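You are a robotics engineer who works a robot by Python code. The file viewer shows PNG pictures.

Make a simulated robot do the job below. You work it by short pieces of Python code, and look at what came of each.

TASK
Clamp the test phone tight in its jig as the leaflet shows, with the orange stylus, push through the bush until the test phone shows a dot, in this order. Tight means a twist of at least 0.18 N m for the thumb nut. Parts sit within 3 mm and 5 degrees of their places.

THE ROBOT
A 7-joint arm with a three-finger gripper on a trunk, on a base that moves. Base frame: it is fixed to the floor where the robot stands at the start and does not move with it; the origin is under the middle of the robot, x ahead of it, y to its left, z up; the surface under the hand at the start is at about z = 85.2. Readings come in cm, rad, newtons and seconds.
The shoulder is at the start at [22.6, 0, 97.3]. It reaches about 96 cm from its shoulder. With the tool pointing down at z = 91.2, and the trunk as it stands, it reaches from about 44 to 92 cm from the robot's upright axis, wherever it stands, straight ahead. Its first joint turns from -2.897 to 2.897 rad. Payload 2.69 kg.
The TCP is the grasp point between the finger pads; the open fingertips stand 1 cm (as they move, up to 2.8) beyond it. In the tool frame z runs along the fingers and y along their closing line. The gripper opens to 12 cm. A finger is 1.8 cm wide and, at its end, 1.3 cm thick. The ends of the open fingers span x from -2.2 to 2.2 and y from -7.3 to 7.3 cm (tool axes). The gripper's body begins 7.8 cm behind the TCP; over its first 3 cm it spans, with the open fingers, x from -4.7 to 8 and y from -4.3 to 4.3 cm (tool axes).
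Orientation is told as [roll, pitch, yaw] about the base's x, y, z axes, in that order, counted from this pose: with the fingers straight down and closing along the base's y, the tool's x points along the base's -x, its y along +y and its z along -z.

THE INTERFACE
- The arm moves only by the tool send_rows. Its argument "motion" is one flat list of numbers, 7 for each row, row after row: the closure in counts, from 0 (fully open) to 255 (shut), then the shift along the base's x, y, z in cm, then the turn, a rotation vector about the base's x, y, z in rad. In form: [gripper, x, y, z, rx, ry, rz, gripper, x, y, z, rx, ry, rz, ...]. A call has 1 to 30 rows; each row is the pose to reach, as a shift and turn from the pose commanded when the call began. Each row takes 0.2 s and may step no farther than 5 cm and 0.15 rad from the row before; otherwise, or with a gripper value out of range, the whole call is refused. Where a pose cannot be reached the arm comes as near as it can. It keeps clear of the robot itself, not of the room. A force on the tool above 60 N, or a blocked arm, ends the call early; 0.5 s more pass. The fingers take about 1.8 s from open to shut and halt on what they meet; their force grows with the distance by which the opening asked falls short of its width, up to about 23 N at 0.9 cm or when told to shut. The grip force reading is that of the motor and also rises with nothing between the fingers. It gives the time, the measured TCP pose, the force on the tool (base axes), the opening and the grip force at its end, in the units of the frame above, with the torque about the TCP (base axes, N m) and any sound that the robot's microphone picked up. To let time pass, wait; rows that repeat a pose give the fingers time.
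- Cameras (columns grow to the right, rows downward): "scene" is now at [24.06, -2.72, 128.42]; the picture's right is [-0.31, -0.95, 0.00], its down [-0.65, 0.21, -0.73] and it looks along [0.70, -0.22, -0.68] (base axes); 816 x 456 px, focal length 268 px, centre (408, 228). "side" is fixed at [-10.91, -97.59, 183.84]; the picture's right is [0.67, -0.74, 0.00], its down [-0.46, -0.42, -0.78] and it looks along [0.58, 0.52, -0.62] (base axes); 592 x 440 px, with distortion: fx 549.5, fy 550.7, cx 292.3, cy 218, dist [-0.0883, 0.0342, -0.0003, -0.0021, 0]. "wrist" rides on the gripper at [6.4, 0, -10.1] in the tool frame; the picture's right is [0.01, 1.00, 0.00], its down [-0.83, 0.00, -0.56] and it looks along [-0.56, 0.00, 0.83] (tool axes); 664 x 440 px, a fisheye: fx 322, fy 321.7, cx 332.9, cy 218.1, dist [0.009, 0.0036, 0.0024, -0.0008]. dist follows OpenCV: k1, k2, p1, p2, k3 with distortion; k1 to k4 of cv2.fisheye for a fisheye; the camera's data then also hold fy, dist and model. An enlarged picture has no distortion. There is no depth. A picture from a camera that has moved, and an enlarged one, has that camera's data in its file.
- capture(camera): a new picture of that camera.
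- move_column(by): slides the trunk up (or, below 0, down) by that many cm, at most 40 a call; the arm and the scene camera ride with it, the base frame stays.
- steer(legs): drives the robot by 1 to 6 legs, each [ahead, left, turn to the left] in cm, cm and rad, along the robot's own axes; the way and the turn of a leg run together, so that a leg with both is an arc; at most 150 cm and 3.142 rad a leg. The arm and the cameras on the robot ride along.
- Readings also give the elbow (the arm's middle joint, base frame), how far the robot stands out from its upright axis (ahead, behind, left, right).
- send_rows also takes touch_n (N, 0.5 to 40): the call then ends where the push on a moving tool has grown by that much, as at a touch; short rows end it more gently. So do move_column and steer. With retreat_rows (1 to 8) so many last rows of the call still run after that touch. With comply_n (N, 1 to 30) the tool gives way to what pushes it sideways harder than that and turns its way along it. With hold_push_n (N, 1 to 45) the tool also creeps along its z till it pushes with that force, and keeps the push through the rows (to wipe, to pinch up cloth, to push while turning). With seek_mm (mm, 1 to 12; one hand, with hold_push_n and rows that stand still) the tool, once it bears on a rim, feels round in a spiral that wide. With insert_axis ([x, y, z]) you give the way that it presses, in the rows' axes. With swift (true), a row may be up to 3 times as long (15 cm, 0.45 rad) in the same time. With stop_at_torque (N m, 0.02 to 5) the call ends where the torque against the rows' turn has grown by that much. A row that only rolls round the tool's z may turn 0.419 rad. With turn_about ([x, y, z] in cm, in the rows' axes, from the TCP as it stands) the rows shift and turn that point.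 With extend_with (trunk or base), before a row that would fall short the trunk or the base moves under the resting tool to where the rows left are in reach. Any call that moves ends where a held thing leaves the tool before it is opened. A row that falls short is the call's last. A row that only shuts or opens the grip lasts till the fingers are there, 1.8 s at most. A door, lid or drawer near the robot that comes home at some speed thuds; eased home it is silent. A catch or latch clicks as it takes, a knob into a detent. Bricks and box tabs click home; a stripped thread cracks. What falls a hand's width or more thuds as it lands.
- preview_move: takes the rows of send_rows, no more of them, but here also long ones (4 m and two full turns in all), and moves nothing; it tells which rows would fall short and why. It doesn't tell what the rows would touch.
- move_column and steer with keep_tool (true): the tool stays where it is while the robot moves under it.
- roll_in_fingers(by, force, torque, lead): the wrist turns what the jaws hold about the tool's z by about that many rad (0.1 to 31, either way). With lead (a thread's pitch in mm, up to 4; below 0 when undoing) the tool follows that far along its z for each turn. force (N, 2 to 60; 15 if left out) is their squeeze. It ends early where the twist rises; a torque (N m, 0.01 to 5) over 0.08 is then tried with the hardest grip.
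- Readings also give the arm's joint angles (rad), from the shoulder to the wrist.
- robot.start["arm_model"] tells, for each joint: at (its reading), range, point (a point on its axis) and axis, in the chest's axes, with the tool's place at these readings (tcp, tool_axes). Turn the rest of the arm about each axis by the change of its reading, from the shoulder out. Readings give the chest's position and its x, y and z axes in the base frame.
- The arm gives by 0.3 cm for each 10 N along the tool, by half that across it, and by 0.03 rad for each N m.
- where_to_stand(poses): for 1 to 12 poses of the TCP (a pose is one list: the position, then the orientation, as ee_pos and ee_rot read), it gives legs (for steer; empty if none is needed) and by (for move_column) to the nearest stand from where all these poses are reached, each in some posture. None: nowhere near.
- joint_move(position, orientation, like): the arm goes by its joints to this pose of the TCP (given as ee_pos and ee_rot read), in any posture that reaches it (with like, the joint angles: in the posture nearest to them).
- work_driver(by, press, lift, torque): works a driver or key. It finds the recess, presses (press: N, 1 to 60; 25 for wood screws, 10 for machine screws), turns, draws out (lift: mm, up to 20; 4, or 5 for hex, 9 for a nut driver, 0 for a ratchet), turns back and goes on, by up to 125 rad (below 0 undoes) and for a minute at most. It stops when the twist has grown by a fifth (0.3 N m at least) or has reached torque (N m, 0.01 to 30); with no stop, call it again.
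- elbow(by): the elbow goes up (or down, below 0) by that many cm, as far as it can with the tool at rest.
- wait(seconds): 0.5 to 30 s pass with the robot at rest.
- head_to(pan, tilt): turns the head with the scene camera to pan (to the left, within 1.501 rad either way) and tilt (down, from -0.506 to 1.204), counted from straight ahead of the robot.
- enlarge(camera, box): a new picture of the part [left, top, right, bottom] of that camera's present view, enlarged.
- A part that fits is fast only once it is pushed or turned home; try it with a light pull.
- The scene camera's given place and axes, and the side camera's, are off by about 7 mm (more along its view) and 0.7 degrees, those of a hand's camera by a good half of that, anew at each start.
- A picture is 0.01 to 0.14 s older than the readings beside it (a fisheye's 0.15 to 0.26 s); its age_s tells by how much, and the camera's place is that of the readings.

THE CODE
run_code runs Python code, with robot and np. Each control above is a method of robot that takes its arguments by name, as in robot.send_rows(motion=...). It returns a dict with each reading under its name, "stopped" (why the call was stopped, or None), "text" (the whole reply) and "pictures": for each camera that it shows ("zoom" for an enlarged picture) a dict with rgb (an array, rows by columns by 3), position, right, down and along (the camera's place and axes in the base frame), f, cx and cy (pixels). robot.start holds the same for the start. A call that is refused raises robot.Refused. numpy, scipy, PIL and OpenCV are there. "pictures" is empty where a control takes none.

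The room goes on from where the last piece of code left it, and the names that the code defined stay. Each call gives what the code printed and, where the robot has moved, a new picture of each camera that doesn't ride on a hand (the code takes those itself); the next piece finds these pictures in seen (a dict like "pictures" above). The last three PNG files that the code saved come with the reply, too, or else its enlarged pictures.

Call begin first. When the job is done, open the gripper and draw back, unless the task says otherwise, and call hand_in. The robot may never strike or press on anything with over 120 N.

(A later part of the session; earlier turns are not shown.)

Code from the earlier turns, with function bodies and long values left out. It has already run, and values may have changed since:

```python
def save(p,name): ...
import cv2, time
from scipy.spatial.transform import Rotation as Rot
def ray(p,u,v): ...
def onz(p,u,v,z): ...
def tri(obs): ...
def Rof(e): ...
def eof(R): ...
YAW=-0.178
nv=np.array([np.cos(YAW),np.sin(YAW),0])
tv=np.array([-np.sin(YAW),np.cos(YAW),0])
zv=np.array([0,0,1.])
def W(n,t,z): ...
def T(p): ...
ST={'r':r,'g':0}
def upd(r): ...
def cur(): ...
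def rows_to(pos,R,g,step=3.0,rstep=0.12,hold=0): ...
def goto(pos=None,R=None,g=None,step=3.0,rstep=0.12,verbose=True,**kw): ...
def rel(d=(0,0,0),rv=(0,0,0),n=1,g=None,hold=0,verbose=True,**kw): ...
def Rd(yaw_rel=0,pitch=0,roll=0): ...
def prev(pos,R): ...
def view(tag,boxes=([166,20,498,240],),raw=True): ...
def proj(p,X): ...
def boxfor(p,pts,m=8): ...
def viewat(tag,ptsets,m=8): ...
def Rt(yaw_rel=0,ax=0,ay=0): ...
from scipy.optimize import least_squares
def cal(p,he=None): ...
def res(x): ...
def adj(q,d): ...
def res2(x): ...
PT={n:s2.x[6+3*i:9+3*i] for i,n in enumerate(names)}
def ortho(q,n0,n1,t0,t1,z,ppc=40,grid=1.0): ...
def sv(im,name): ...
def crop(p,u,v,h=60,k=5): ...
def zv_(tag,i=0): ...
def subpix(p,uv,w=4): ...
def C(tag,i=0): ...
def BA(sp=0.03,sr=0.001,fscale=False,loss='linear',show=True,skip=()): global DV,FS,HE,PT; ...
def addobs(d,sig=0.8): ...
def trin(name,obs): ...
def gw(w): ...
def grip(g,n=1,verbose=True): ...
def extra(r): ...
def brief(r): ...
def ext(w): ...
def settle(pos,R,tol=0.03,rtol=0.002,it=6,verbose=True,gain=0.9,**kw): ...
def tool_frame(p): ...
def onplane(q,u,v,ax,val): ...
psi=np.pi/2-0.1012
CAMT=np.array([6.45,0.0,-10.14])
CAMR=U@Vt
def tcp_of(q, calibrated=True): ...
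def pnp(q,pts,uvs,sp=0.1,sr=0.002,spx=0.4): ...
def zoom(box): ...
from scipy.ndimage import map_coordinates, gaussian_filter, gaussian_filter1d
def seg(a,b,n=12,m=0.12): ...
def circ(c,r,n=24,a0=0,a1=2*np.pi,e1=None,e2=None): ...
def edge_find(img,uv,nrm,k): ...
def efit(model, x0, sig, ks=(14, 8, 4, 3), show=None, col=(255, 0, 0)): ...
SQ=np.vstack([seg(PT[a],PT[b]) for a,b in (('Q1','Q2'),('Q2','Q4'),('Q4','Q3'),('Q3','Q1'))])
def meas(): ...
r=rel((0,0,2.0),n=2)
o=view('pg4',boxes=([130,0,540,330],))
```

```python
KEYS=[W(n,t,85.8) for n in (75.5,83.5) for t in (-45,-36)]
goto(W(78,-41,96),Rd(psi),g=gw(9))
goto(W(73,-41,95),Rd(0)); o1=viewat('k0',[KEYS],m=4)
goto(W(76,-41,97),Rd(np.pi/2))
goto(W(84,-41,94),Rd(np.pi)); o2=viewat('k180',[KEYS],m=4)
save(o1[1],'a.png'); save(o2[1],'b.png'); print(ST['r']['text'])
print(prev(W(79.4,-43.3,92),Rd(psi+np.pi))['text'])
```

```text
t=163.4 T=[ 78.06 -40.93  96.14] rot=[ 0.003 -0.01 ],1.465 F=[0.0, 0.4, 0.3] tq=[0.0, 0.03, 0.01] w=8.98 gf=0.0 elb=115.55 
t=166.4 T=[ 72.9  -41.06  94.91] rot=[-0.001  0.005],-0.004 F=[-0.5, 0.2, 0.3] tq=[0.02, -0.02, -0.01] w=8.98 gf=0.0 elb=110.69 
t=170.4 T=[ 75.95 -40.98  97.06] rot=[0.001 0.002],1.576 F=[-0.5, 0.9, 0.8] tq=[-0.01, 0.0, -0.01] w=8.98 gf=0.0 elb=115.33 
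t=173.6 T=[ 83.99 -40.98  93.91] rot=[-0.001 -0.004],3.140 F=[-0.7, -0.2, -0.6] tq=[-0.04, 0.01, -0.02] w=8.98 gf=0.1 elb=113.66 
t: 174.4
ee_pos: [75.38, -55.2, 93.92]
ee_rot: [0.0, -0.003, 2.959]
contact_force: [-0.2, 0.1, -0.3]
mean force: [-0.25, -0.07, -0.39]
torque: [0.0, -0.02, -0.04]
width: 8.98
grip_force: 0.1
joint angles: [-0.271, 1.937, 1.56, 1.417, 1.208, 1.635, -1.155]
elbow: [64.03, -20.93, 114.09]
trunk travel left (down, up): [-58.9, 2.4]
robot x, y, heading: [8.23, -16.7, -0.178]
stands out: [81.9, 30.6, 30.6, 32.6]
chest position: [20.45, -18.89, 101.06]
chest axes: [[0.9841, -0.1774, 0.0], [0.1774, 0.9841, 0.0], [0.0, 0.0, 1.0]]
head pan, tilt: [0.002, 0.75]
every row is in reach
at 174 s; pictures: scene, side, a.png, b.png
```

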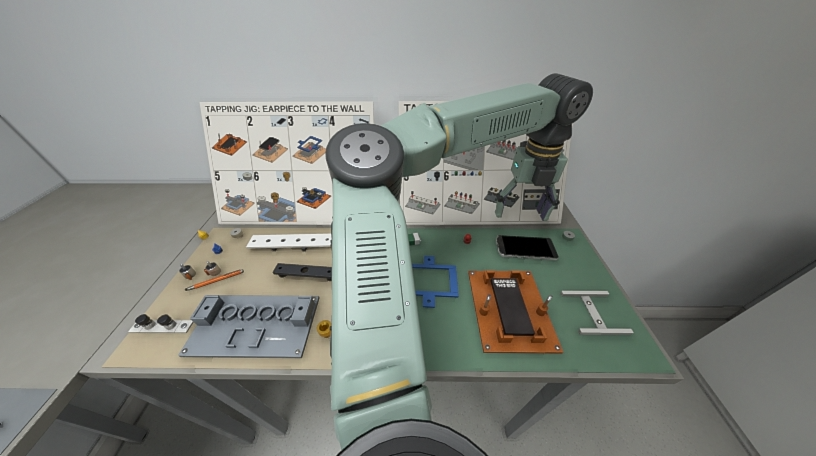

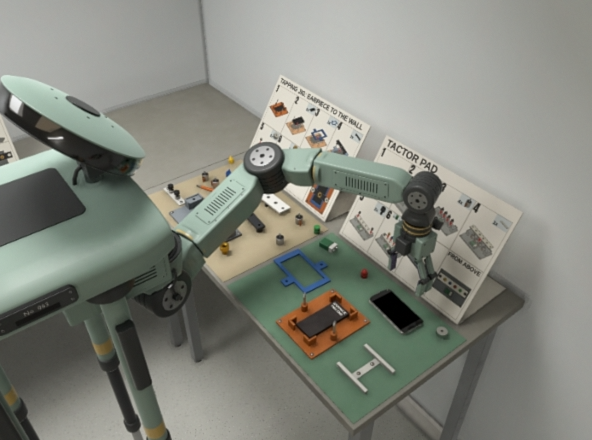

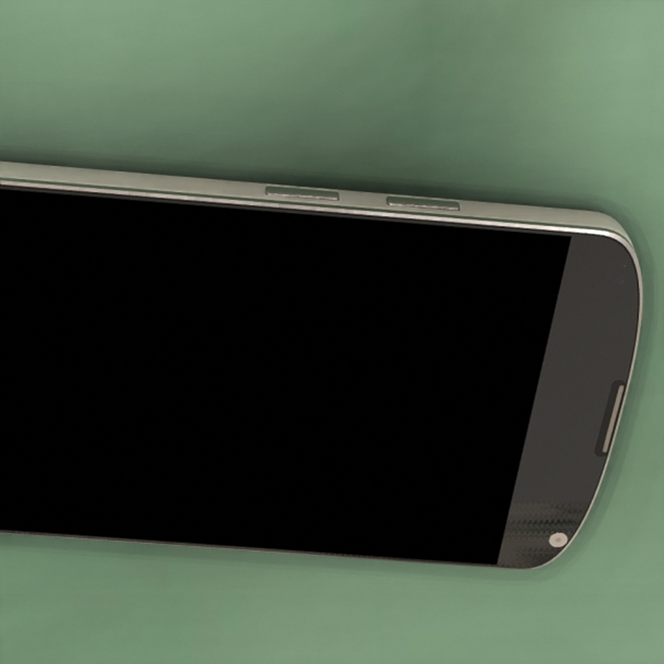

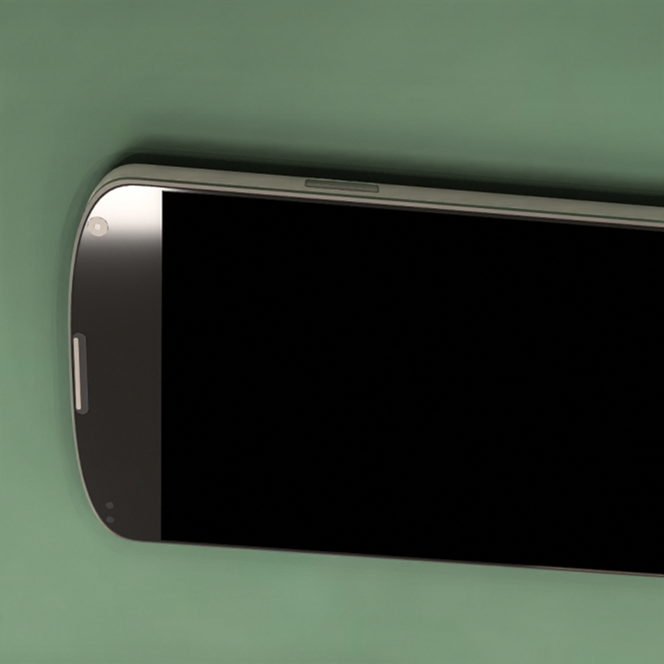

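```python
def axes(ps): return np.cos(ps)*nv+np.sin(ps)*tv, -np.sin(ps)*nv+np.cos(ps)*tv
def rect(c,ps,u0,u1,v0,v1,n=12,which='0123',m=0.1):
    a,b=axes(ps); P=lambda u,v:c+u*a+v*b
    S_={'0':seg(P(u0,v0),P(u0,v1),n,m),'1':seg(P(u1,v0),P(u1,v1),n,m),'2':seg(P(u0,v0),P(u1,v0),n,m),'3':seg(P(u0,v1),P(u1,v1),n,m)}
    return np.vstack([S_[k] for k in which])
# ortho in phone axes
def ortho2(q,c,ps,hu,hv,ppc=60):
    a,b=axes(ps); us=np.arange(-hu,hu,1/ppc)+0.5/ppc; vs=hv-np.arange(0,2*hv,1/ppc)-0.5/ppc
    V,U=np.meshgrid(vs,us,indexing='ij'); X=c+U.reshape(-1,1)*a+V.reshape(-1,1)*b
    uv=proj(q,X).reshape(V.shape+(2,)).astype(np.float32)
    im=cv2.remap(np.ascontiguousarray(q['rgb']),uv[...,0],uv[...,1],cv2.INTER_CUBIC)
    for u in np.arange(-int(hu),hu,1):
        x=int((u+hu)*ppc); cv2.line(im,(x,0),(x,8),(255,255,0),1); cv2.putText(im,f'{u:g}',(x-6,20),0,0.35,(255,255,0),1)
    for v in np.arange(-int(hv),hv,1):
        y=int((hv-v)*ppc); cv2.line(im,(0,y),(8,y),(255,255,0),1); cv2.putText(im,f'{v:g}',(10,y+4),0,0.35,(255,255,0),1)
    return im
c0=W(79.42,-42.86,86.35)
sv(ortho2(C('p90b'),c0,psi,7.5,4,80),'a.png')
a,b=axes(psi)
def onpl(q,u,v,p0,nrm):
    o,d=ray(q,u,v); return o+d*((p0-o)@nrm)/(d@nrm)
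for tag,side,pts in (('k0',1,[(265,190),(339,196),(386,201),(459,206)]),('k180',-1,[(305,182),(379,188)])):
    q=C(tag)
    e=[onz(q,*uv,86.35) for uv in ([(571,237),(497,565)] if tag=='k0' else [(163,192),(162,540)])]
    print('screen top corners',[((x-c0)@a,(x-c0)@b) for x in e])
    vc=np.mean([(x-c0)@b for x in e]); uc=np.mean([(x-c0)@a for x in e])
    for uv in pts:
        X=onpl(q,*uv,c0+b*(vc+side*3.42),b); print(tag,'u rel screen top',round((X-c0)@a-uc,2),'z',round(X[2],2))
```

```text
screen top corners [(np.float64(5.343682068460084), np.float64(3.18616446198023)), (np.float64(5.407332517087682), np.float64(-3.2617720030839203))]
k0 u rel screen top -4.59 z 86.11
k0 u rel screen top -3.5 z 86.09
k0 u rel screen top -2.8 z 86.11
k0 u rel screen top -1.71 z 86.06
screen top corners [(np.float64(5.3863247970746215), np.float64(-2.9467293908785126)), (np.float64(5.315785835617404), np.float64(3.4666029307105495))]
k180 u rel screen top -2.0 z 86.02
k180 u rel screen top -3.09 z 85.99
at 174 s; pictures: a.png
```

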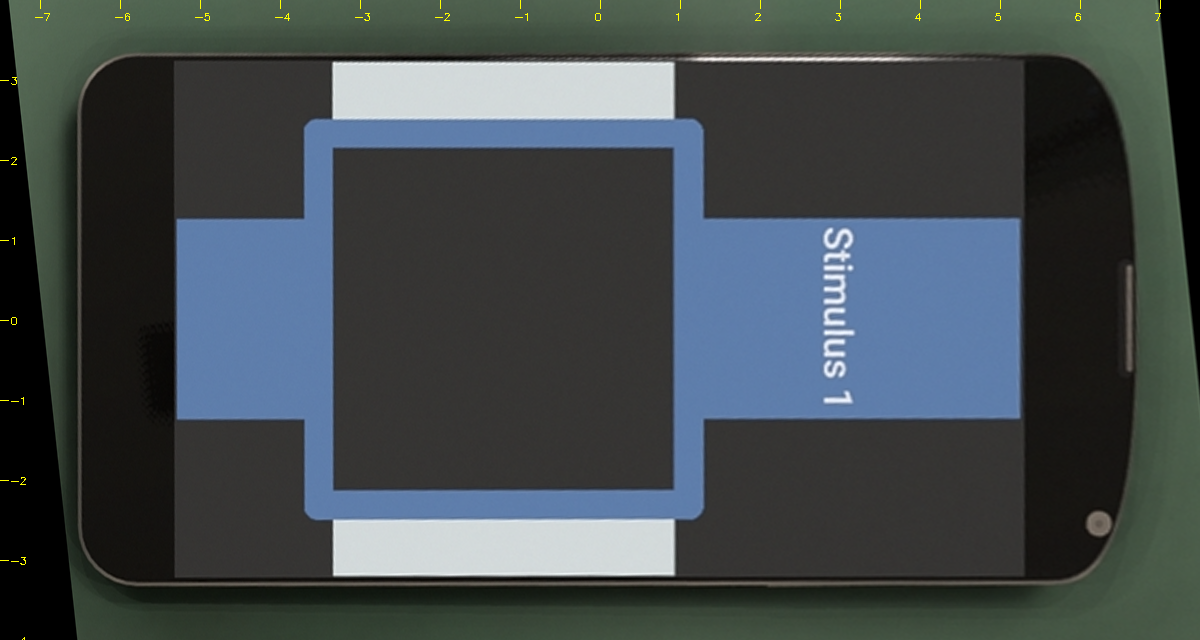

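```python
PCw=c0+0.095*a+0.08*b
def phone_model(c,ps):
    return np.vstack([rect(c,ps,-5.42,5.21,-3.22,3.22,which='01'),rect(c,ps,-6.62,6.62,-3.33,3.33,which='23',m=0.15,n=16),rect(c,ps,-6.62,6.62,-2.2,2.2,which='0',n=8)])
G=PCw*[1,1,0]-0.75*a
goto(W(80,-43,95),Rd(np.pi*1.2),g=gw(8.2))
goto(G+zv*93,Rd(psi+np.pi))
r=goto(G+zv*90.0,Rd(psi+np.pi)); print(r['joint angles'])
o=view('pg5',boxes=([130,0,540,330],)); q=cal(o[1])
x,info=efit(lambda x:[(q,phone_model(W(x[0],x[1],x[2]),x[3]))],np.r_[T(PCw),psi],[0.2,0.2,0.1,0.01],ks=(8,5,3),show='a.png'); print(x,info,T(PCw),psi)
tp,Rt_=tcp_of(q); a2,b2=axes(x[3]); d=tp+Rt_[:,2]*(tp[2]-85.9)-W(*x[:3]); print('finger centre in phone frame',d@a2,d@b2,'z',tp[2],eof(Rt_)-[0,0,YAW+x[3]-np.pi])
```

```text
t=176.2 T=[ 80.1  -43.01  94.99] rot=[ 0.    -0.002],-2.514 F=[0.6, -0.1, -0.1] tq=[-0.01, 0.05, 0.0] w=8.15 gf=0.0 elb=114.91 
t=178.2 T=[ 79.32 -43.57  93.01] rot=[-0.002  0.001],-1.667 F=[1.0, 0.3, -0.5] tq=[-0.02, 0.0, -0.02] w=8.15 gf=0.0 elb=114.91 
t=179.0 T=[ 79.4  -43.55  89.77] rot=[-0.003  0.001],-1.670 F=[0.0, 0.0, 0.0] tq=[-0.01, 0.01, 0.0] w=8.15 gf=0.1 elb=113.9 
[-0.265, 1.939, 1.613, 1.592, 1.203, 1.525, -2.78]
[ 79.319 -42.784  86.254   1.477] n=64/64 med=0.28 inl=0.75 [ 79.35  -42.757  86.35 ] 1.4695963267948966
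finger centre in phone frame -0.7994662918523852 0.006003949717806016 z 89.97893916569454 [-0.002  0.002 -0.005]
at 180 s; pictures: scene, side, a.png
```

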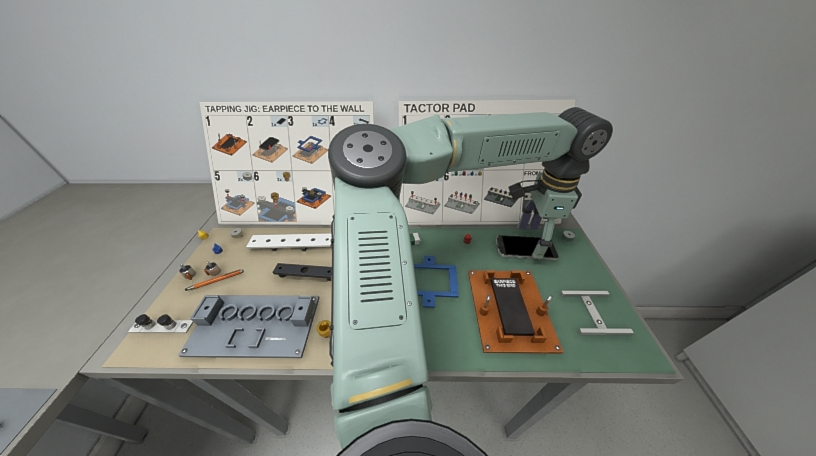

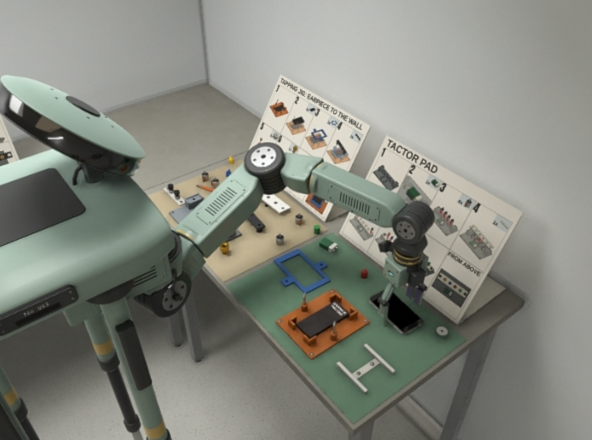

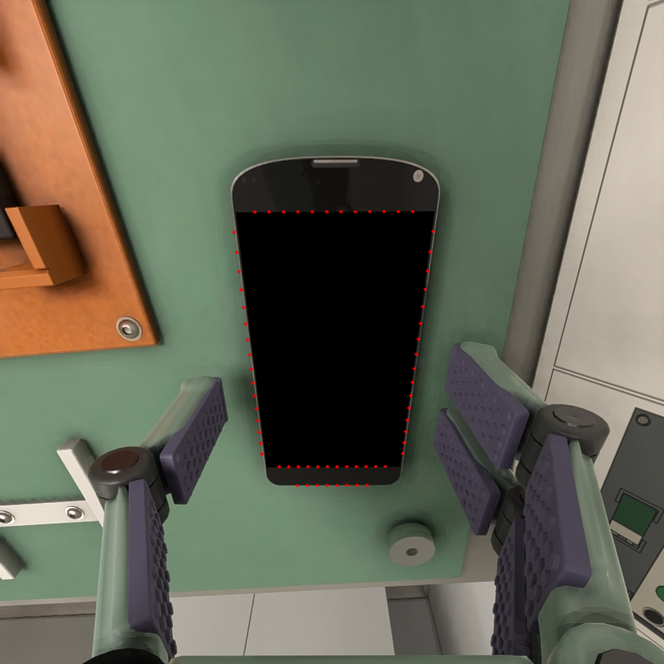

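```python
PHP=x.copy()
r=rel(W(0,0,-1.98),rv=(0.002,-0.002,0.003),n=14,touch_n=4)
grip(gw(7.3))
o=view('pg6',boxes=([200,60,470,260],)); q=cal(o[1]); im=q['rgb'].copy()
a2,b2=axes(PHP[3]); c=W(*PHP[:3])
for u,v in [(0.62,3.45),(1.71,3.45),(2.41,3.45),(3.5,3.45),(2.12,-3.45),(3.21,-3.45)]:
    uv=proj(q,c+u*a2+v*b2-0.35*zv)[0]; cv2.circle(im,(int(uv[0]),int(uv[1])),2,(255,0,0),-1)
sv(im,'a.png'); tp,Rt_=tcp_of(q); d=tp-c; print(d@a2,d@b2,tp[2])
```

```text
t=182.8 T=[ 79.27 -43.45  88.12] rot=[-0.003  0.001],-1.670 F=[-0.5, 0.5, 0.1] tq=[0.0, 0.01, 0.01] w=8.15 gf=0.1 elb=113.04 
t=183.4 T=[ 79.27 -43.45  88.12] rot=[-0.003  0.001],-1.670 F=[-0.15, -0.07, -0.11] tq=[-0.01, 0.03, -0.02] w=7.25 gf=0.0 elb=113.04 
-0.7286575777064837 0.02091136292998612 88.23668182492922
at 184 s; pictures: scene, side, a.png
```

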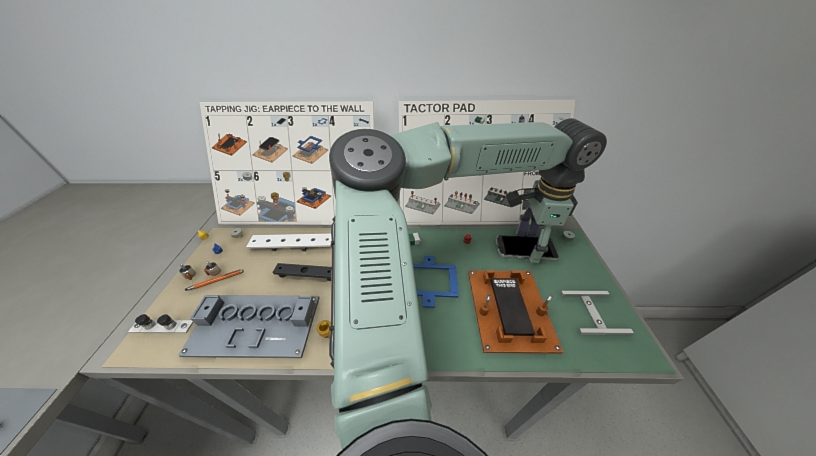

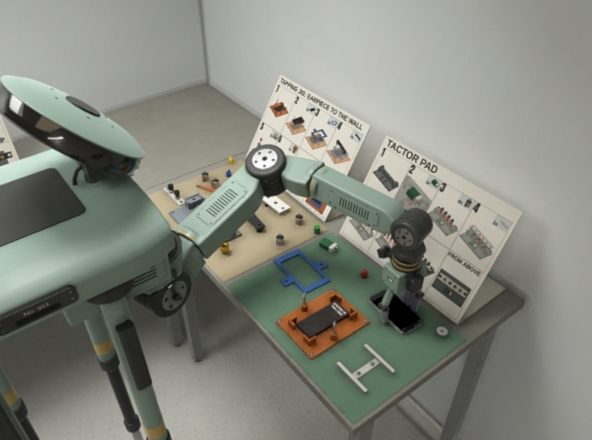

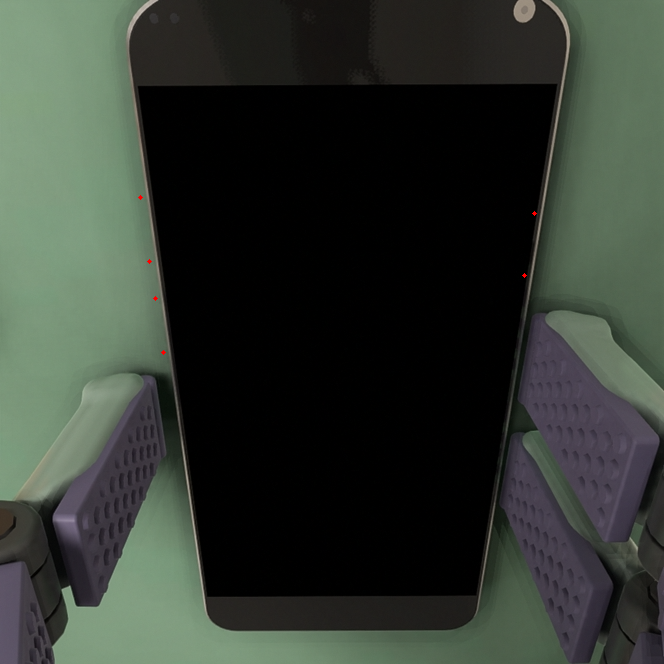

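```python
r=rel(W(0.08,0,-0.2),n=3,touch_n=4)
r=grip(gw(6.5))
if 'click' not in r['text']:
    r=grip(gw(5.8),n=3)
if 'click' in r['text']:
    grip(gw(8.2))
else:
    r=rel((0,0,1.5),n=6)
    r=rel((0,0,6.5),n=5)
o=view('ph1',boxes=([170,20,500,290],)); save(o[1],'a.png'); print(brief(ST['r']))
```

```text
t=185.2 T=[ 79.31 -43.46  87.87] rot=[-0.003  0.001],-1.670 F=[0.3, 0.1, -1.0] tq=[0.0, 0.0, 0.01] w=7.25 gf=0.1 elb=112.94 
t=185.8 T=[ 79.31 -43.47  87.86] rot=[-0.003  0.001],-1.670 F=[0.06, 0.01, 0.23] tq=[-0.02, -0.02, -0.02] w=6.7 gf=4.5 elb=112.94 
t=186.8 T=[ 79.32 -43.47  87.87] rot=[-0.003  0.001],-1.670 F=[0.08, -0.16, 0.31] tq=[0.01, -0.02, -0.01] w=6.7 gf=22.2 elb=112.94 
t=188.5 T=[ 79.3  -43.36  89.16] rot=[-0.003 -0.001],-1.670 F=[0.0, 0.9, -1.3] tq=[-0.01, 0.02, 0.01] w=6.7 gf=22.1 elb=113.67 
t=189.9 T=[ 79.53 -43.43  95.8 ] rot=[-0.003 -0.001],-1.670 F=[0.3, -0.2, -2.0] tq=[-0.01, 0.01, -0.01] w=6.7 gf=21.7 elb=116.71 
t=190.7 T=[ 79.51 -43.42  95.76] rot=[-0.003 -0.001],-1.670 F=[-0.19, -0.31, -1.15] tq=[0.01, 0.03, -0.02] w=6.7 gf=21.9 elb=116.5
at 191 s; pictures: scene, side, a.png
```

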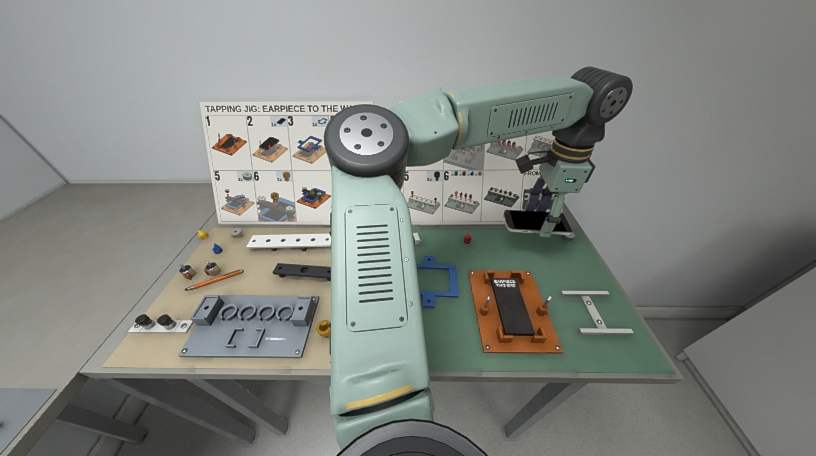

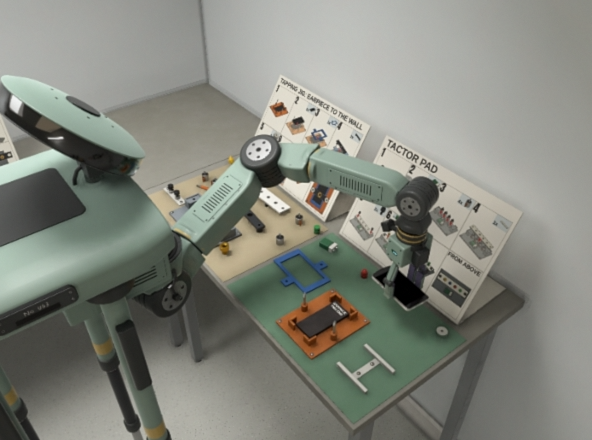

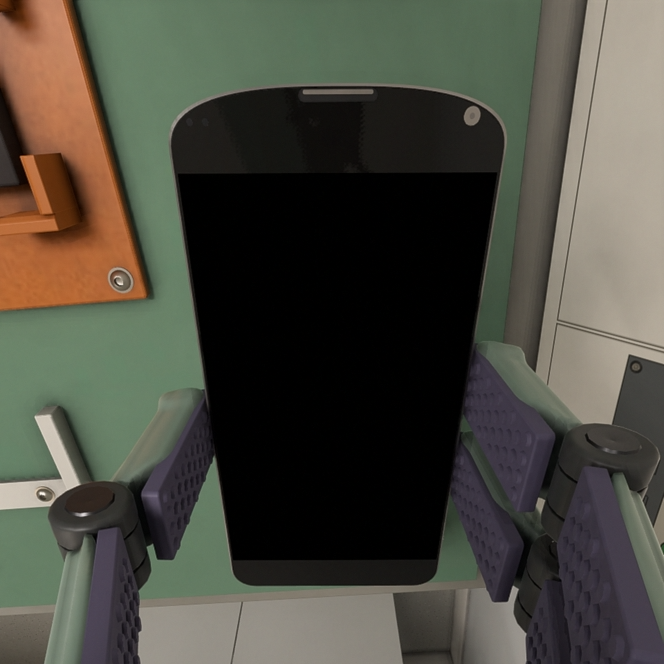

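```python
def tool_cam(p):
    q=dict(p); Cm=CAMR; q['position']=CAMT.copy(); q['right'],q['down'],q['along']=Cm[:,0],Cm[:,1],Cm[:,2]
    return cal(q)
def xf(E,R,t): return np.hstack([E[:,:3]@R.T+t,E[:,3:]@R.T+t])
def lrect(u0,u1,v0,v1,z=0,n=12,which='0123',m=0.1):
    P=lambda u,v:np.array([u,v,z])
    S_={'0':seg(P(u0,v0),P(u0,v1),n,m),'1':seg(P(u1,v0),P(u1,v1),n,m),'2':seg(P(u0,v0),P(u1,v0),n,m),'3':seg(P(u0,v1),P(u1,v1),n,m)}
    return np.vstack([S_[k] for k in which])
ex,ey,ez=np.eye(3)
def lcirc(u,v,z,r,n=16,a0=0,a1=2*np.pi): return circ([u,v,z],r,n,a0,a1,ex,ey)
PHM=np.vstack([lrect(-5.42,5.21,-3.22,3.22,which='01'),lrect(-6.62,6.62,-3.33,3.33,which='23',m=0.12,n=20),lrect(-6.62,6.62,-2.2,2.2,which='0',n=8),lrect(-6.62,6.62,-0.7,0.7,which='1',n=4)])
# phone frame in the tool frame: u=+x, z up=-z
RP0=np.diag([1.,-1,-1])
qt=tool_cam(zv_('ph1'))
x,info=efit(lambda x:[(qt,xf(PHM,Rot.from_rotvec(x[3:]).as_matrix()@RP0,x[:3]))],[0.75,0,1.65,0,0,0],[0.2,0.1,0.2,0.01,0.02,0.01],ks=(8,4,2),show='a.png'); print(x,info)
PHT=(Rot.from_rotvec(x[3:]).as_matrix()@RP0,x[:3].copy())
def Rz(a): return Rot.from_rotvec([0,0,a]).as_matrix()
def jigm(y):
    hu,hv,zw,rw,pu,pv,zp,ru=y
    return np.vstack([lrect(-hu,hu,-hv,hv,0,n=20,m=0.05)]+[lcirc(su*8,sv_*6,zw,rw,12) for su in (-1,1) for sv_ in (-1,1)]+[lrect(-pu,pu,-pv,pv,zp,n=10)])
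vs=['j0','j90','j180','jlow','j-63','j135']
y0=[63.68,-34.589,86.0,-0.017,8.7,6.7,0.08,0.46,5.95,2.57,1.0,0]
y,info=efit(lambda y:[(C(t),xf(jigm(y[4:]),Rz(YAW+y[3]),W(*y[:3]))) for t in vs],y0,[0.1,0.1,0.1,0.01,0.2,0.2,0.05,0.05,0.1,0.1,0.1,0.1],ks=(8,5,3)); print(y,info)
JY=y.copy()
efit(lambda d:[(adj(C('j180'),d),xf(jigm(JY[4:]),Rz(YAW+JY[3]),W(*JY[:3])))],np.zeros(6),[1e-4]*6,ks=(2,),show='b.png',col=(0,255,0))
```

```text
[ 0.769  0.003  1.706  0.    -0.012 -0.006] n=76/76 med=0.51 inl=0.96
[ 63.683 -34.592  85.969  -0.017   8.775   6.773   0.145   0.379   5.996   2.583   1.009   0.   ] n=998/1008 med=0.38 inl=0.82
at 191 s; pictures: a.png, b.png
```

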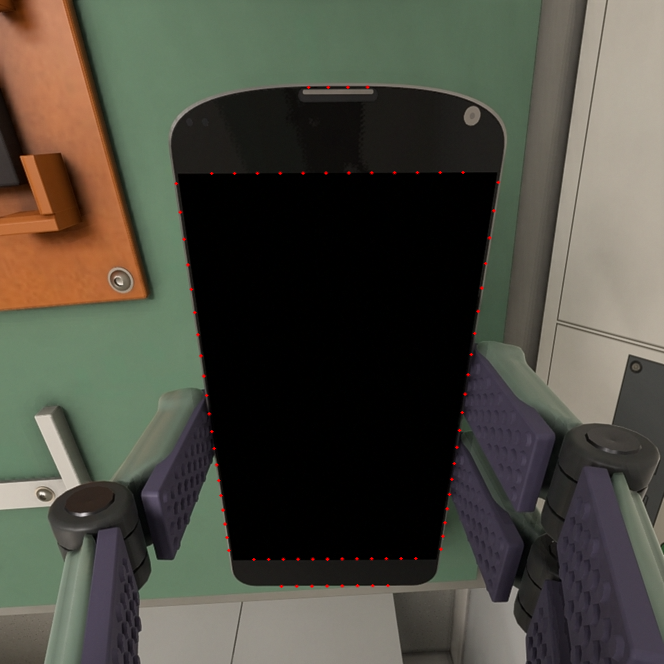

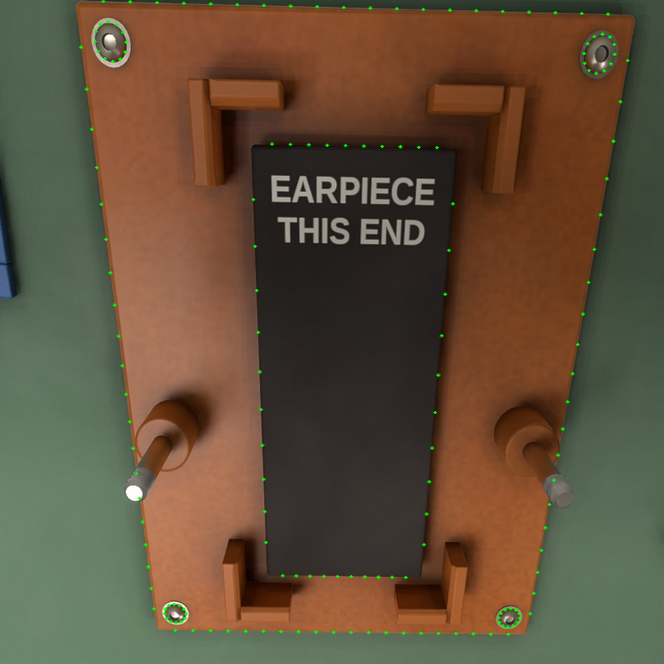

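```python
JR=Rz(YAW+JY[3]); JO=W(*JY[:3])
def J(u,v,w): return JO+JR@np.array([u,v,w],float)
def toJ(X): return JR.T@(np.array(X)-JO)
hu,hv=JY[4],JY[5]
PLE=[(lrect(-hu,hu,-hv,hv,0,n=40,m=0.03,which=k),d) for k,d in (('0',[-1,0,0]),('1',[1,0,0]),('2',[0,-1,0]),('3',[0,1,0]))]
def samp(q,X):
    uv=proj(q,X); im=q['rgb']; H,Wd=im.shape[:2]
    ok=(uv[:,0]>2)&(uv[:,0]<Wd-3)&(uv[:,1]>2)&(uv[:,1]<H-3)
    c=im[np.clip(uv[:,1].round().astype(int),0,H-1),np.clip(uv[:,0].round().astype(int),0,Wd-1)].astype(float)
    return c,ok
def plate_samples(q):
    out=[]
    for E,d in PLE:
        Ew=xf(E,JR,JO); dw=JR@np.array(d,float)
        ci,o1=samp(q,Ew[:,:3]-0.3*dw); co,o2=samp(q,Ew[:,:3]+0.35*dw)
        ok=o1&o2&(ci[:,0]>1.25*ci[:,1])&(co[:,1]>1.1*co[:,0])&(co[:,1]>1.08*co[:,2])
        out.append(Ew[ok])
    return out
def locate(ps,show=None,extraE=None,sr=0.001):
    qs=[cal(p) for p in ps]; Es=[plate_samples(q) for q in qs]
    cnt=np.sum([[len(e) for e in E] for E in Es],0)
    Es=[np.vstack(E+([extraE] if extraE is not None else [])) for E in Es]
    d,info=efit(lambda d:[(adj(q,d),E) for q,E in zip(qs,Es) if len(E)],np.zeros(6),[0.1]*3+[sr]*3,ks=(7,4,2),show=show,col=(255,255,0))
    print('locate',cnt,info,'d',d[:3],d[3:]*1000)
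    return [adj(q,d) for q in qs]
def pose_for(objT,Robj,pobj):
    R=Robj@objT[0].T; return pobj-R@objT[1],R
def obj_in_jig(q,objT):
    tp,R=tcp_of(q); Ro=R@objT[0]; po=tp+R@objT[1]
    return toJ(po),Rot.from_matrix(JR.T@Ro).as_rotvec(),po,Ro
TH=0.0995
RPJ=JR@Rot.from_rotvec([0,-TH,0]).as_matrix()
zc=1.01+6.4*np.tan(TH)+0.95
pf,Rf=pose_for(PHT,RPJ,J(2.9,0,zc)); print(T(pf),eof(Rf))
goto(W(74,-40,99),Rd(np.pi*1.25),rstep=0.08,step=2)
goto(pf+zv*8,Rf,rstep=0.08,step=2)
o=view('ph2',boxes=([150,0,520,330],)); q=locate(o[1:],show='a.png')[0]; print(obj_in_jig(q,PHT)[:2],zc)
```

```text
[ 65.629 -34.617  90.178] [-0.     0.111  2.941]
t=192.9 T=[ 73.85 -40.03  99.21] rot=[0.003 0.004],-2.360 F=[0.1, -1.1, -1.0] tq=[0.01, -0.02, -0.01] w=6.7 gf=21.7 elb=116.5 
t=195.4 T=[ 65.5  -34.65  97.96] rot=[-0.002  0.115],3.116 F=[0.0, 0.8, -1.1] tq=[0.03, -0.03, 0.01] w=6.7 gf=22.2 elb=114.02 
locate [ 4  1  1 24] n=30/30 med=0.62 inl=0.90 d [-0.075  0.109  0.346] [ 0.216  0.23  -0.165]
(array([ 2.75 , -0.117, 10.797]), array([-0.001, -0.101,  0.   ])) 2.5989098486724664
at 196 s; pictures: scene, side, a.png
```

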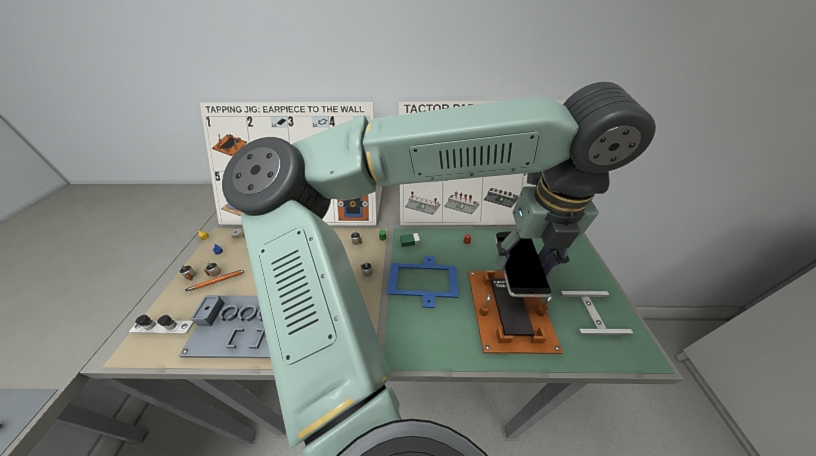

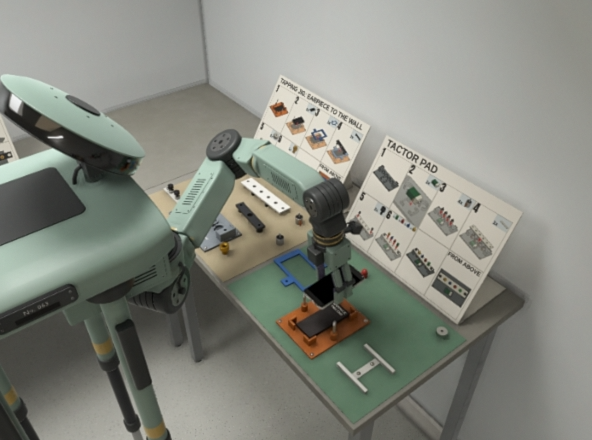

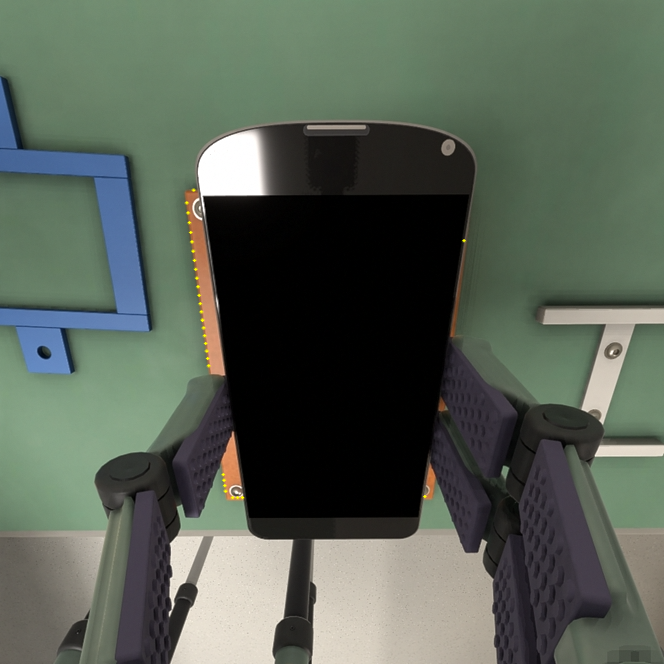

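```python
r=rel(W(0.12,0.05,-5.5),n=14,touch_n=4)
o=view('ph3',boxes=([150,0,520,330],)); q=locate(o[1:],show='a.png')[0]; print(obj_in_jig(q,PHT)[:2],zc)
r=robot.enlarge(camera='scene',box=[455,255,575,360]); save(r['pictures']['zoom'],'b.png')
```

```text
t=199.5 T=[ 65.67 -34.53  92.59] rot=[-0.002  0.114],3.118 F=[-0.1, -0.8, -1.8] tq=[-0.04, 0.02, -0.01] w=6.7 gf=21.7 elb=111.71 
locate [28  7 10 24] n=69/69 med=0.12 inl=0.94 d [-0.069  0.051 -0.019] [ 0.424  0.581 -0.562]
(array([2.878, 0.071, 4.967]), array([-0. , -0.1, -0. ])) 2.5989098486724664
at 200 s; pictures: scene, side, a.png, b.png
```

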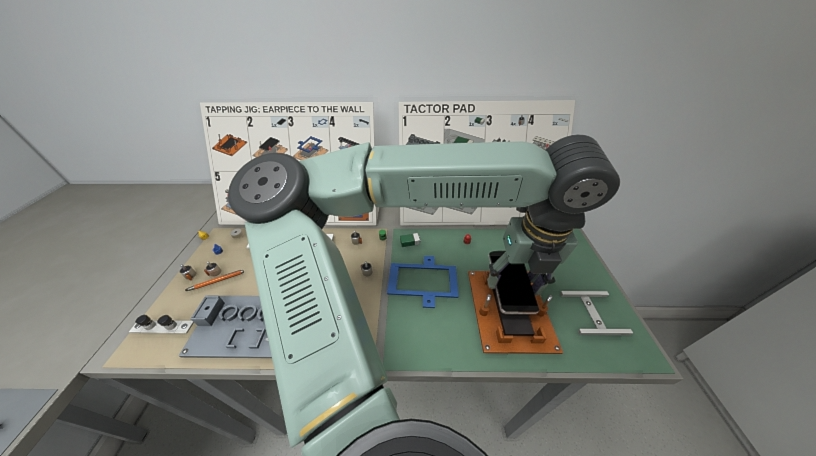

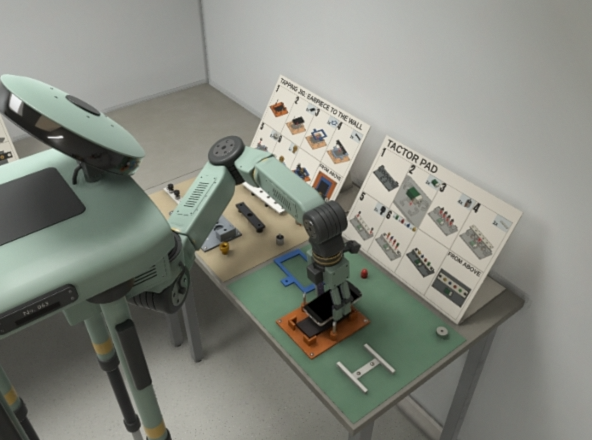

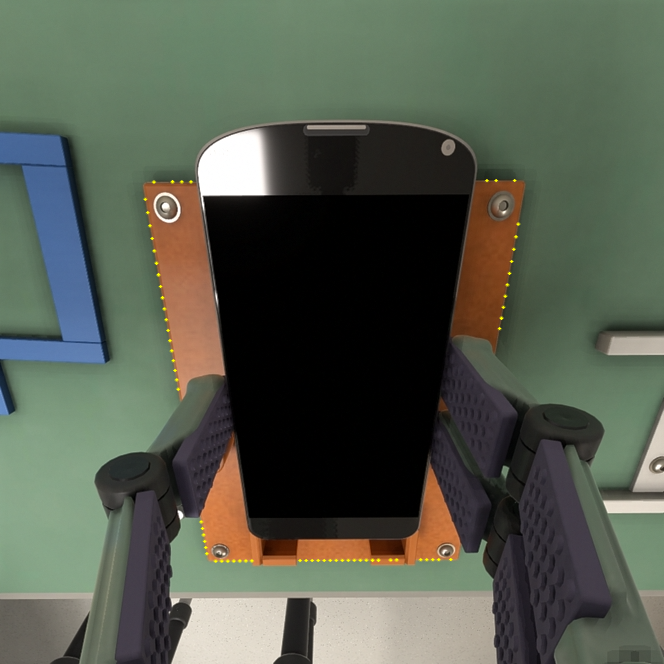

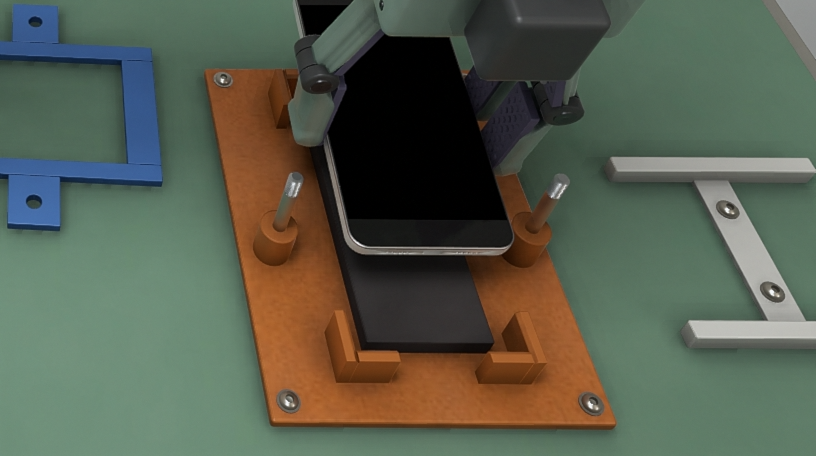

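```python
r=rel(W(0.0,-0.06,-1.9),n=12,touch_n=4)
o=view('ph4',boxes=([150,0,520,330],)); q=locate(o[1:],show='a.png')[0]; m=obj_in_jig(q,PHT); print(m[:2],zc)
if not r['stopped']:
    r=rel(W(0,-m[0][1],-0.8),n=16,touch_n=3)
    o=view('ph5',boxes=([150,0,520,330],)); q=locate(o[1:],show='a.png')[0]; m=obj_in_jig(q,PHT); print(m[:2],zc); print(brief(ST['r']))
r=robot.enlarge(camera='scene',box=[455,255,575,360]); save(r['pictures']['zoom'],'b.png')
r=robot.enlarge(camera='side',box=[275,280,375,360]); save(r['pictures']['zoom'],'c.png')
```

```text
t=203.1 T=[ 65.74 -34.64  90.74] rot=[-0.002  0.114],3.118 F=[1.2, 0.2, -1.1] tq=[-0.01, 0.01, -0.01] w=6.7 gf=21.6 elb=110.62 
locate [21 13 18 23] n=75/75 med=0.09 inl=1.00 d [ 0.06  -0.059 -0.023] [0.239 2.669 0.244]
(array([ 2.982, -0.131,  3.114]), array([ 0.001, -0.1  , -0.   ])) 2.5989098486724664
t=207.1 T=[ 65.72 -34.46  90.01] rot=[-0.001  0.112],3.119 F=[0.4, -0.4, 0.4] tq=[0.08, 0.08, -0.01] w=6.7 gf=21.8 elb=110.12 stopped in row 13: the force on the tool changed by as much as was asked; the commanded pose now lies on the row's line, as far along as the tool got
locate [19 11 16 23] n=69/69 med=0.07 inl=1.00 d [-0.08 -0.05 -0.15] [ 0.207  1.088 -0.125]
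(array([2.923, 0.051, 2.516]), array([ 0.002, -0.098, -0.001])) 2.5989098486724664
t=207.9 T=[ 65.71 -34.46  90.01] rot=[-0.001  0.112],3.119 F=[0.35, -0.24, 0.36] tq=[-0.02, 0.12, -0.01] w=6.7 gf=21.6 elb=110.12
at 208 s; pictures: scene, side, a.png, b.png, c.png
```

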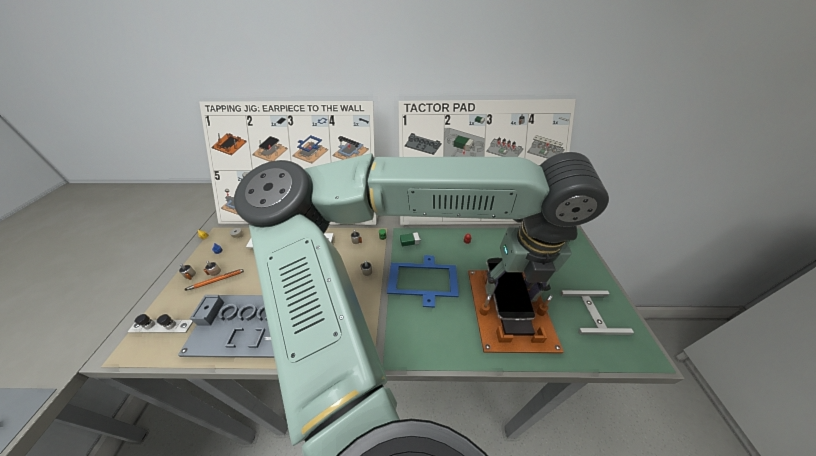

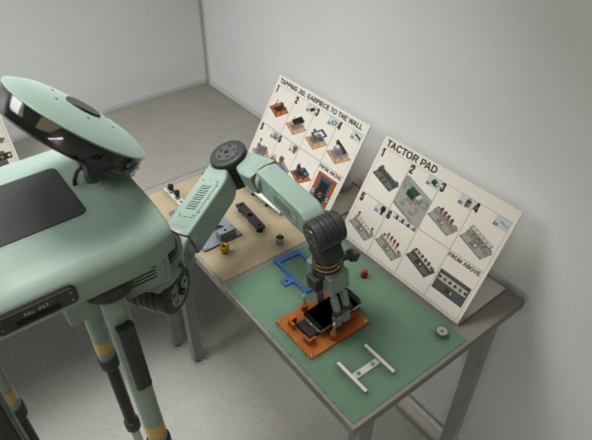

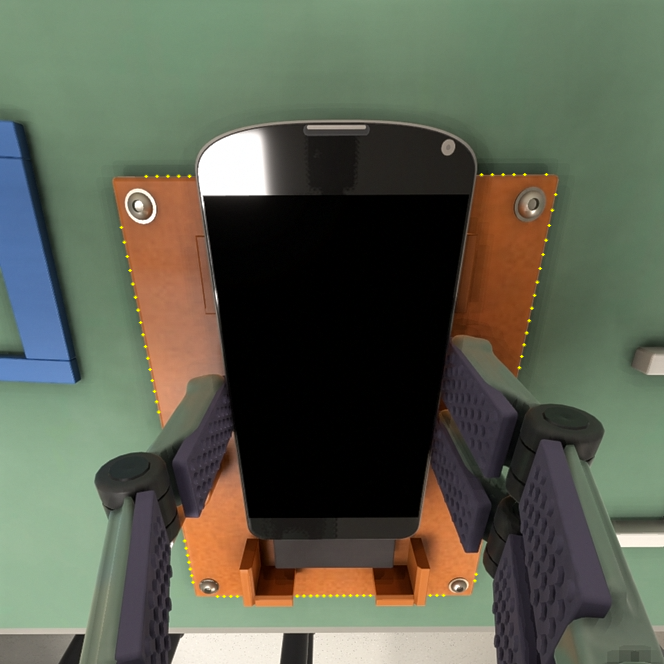

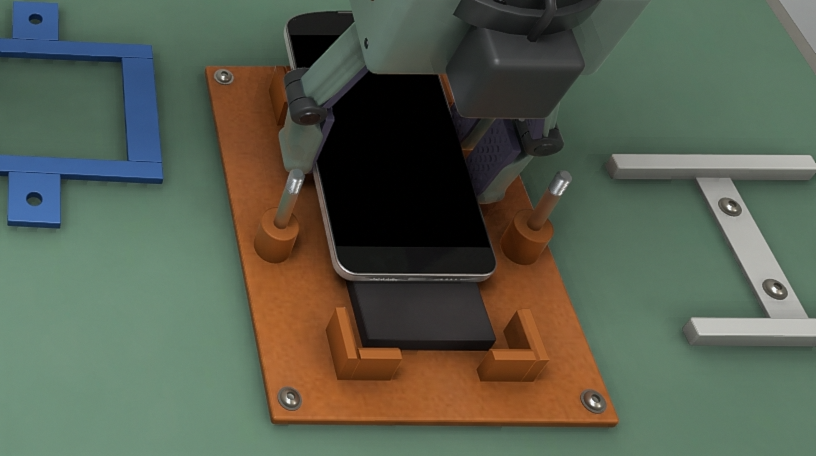

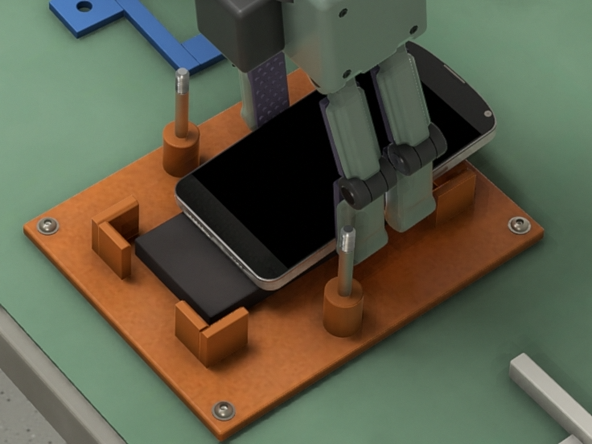

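```python
tp,R=tcp_of(q); piv=J(-3.5,0,1.0)-tp
r=rel((0,0,0),rv=JR@np.array([0,0.02,0]),n=10,touch_n=2.5,turn_about=[float(v) for v in piv])
r=upd(robot.wait(seconds=0.6)); print(brief(r))
o=view('ph6',boxes=([150,0,520,330],)); q=locate(o[1:])[0]; m=obj_in_jig(q,PHT); print(m[:2])
grip(gw(6.5)); grip(gw(7.0)); grip(gw(7.7))
tp,R=tcp_of(q)
r=rel(-R[:,2]*5,n=10,touch_n=4)
o=view('ph7',boxes=([170,0,500,290],)); save(o[1],'a.png')
r=robot.enlarge(camera='side',box=[275,280,375,360]); save(r['pictures']['zoom'],'c.png')
```

```text
t=210.1 T=[ 65.81 -34.6   89.98] rot=[-0.002  0.095],3.120 F=[-0.2, 0.0, -1.4] tq=[0.0, -0.01, -0.02] w=6.7 gf=22.4 elb=109.81 
t=210.7 T=[ 65.81 -34.6   89.98] rot=[-0.002  0.095],3.120 F=[-0.1, -0.16, -1.41] tq=[-0.04, 0.02, -0.02] w=6.7 gf=22.0 elb=109.81 
locate [22 14 18 26] n=80/80 med=0.10 inl=1.00 d [ 0.02  -0.023  0.009] [ 0.795  1.778 -1.076]
(array([ 2.974, -0.053,  2.442]), array([ 0.002, -0.08 , -0.   ]))
t=212.1 T=[ 65.82 -34.59  89.94] rot=[-0.002  0.095],3.120 F=[0.0, 0.42, -1.43] tq=[-0.04, 0.0, 0.02] w=6.7 gf=3.3 elb=109.81 
t=212.7 T=[ 65.88 -34.53  89.99] rot=[-0.002  0.095],3.120 F=[-0.03, 0.15, -0.53] tq=[0.03, 0.0, -0.01] w=6.93 gf=0.1 elb=109.84 
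t=213.2 T=[ 65.88 -34.53  89.98] rot=[-0.002  0.095],3.120 F=[-0.19, -0.4, -0.37] tq=[-0.01, -0.02, 0.06] w=7.66 gf=0.0 elb=110.3 
t=215.7 T=[ 65.39 -34.5   95.03] rot=[-0.002  0.095],3.120 F=[-0.3, 0.1, 0.1] tq=[-0.02, 0.01, -0.01] w=7.66 gf=0.1 elb=112.51
at 216 s; pictures: scene, side, a.png, c.png
```

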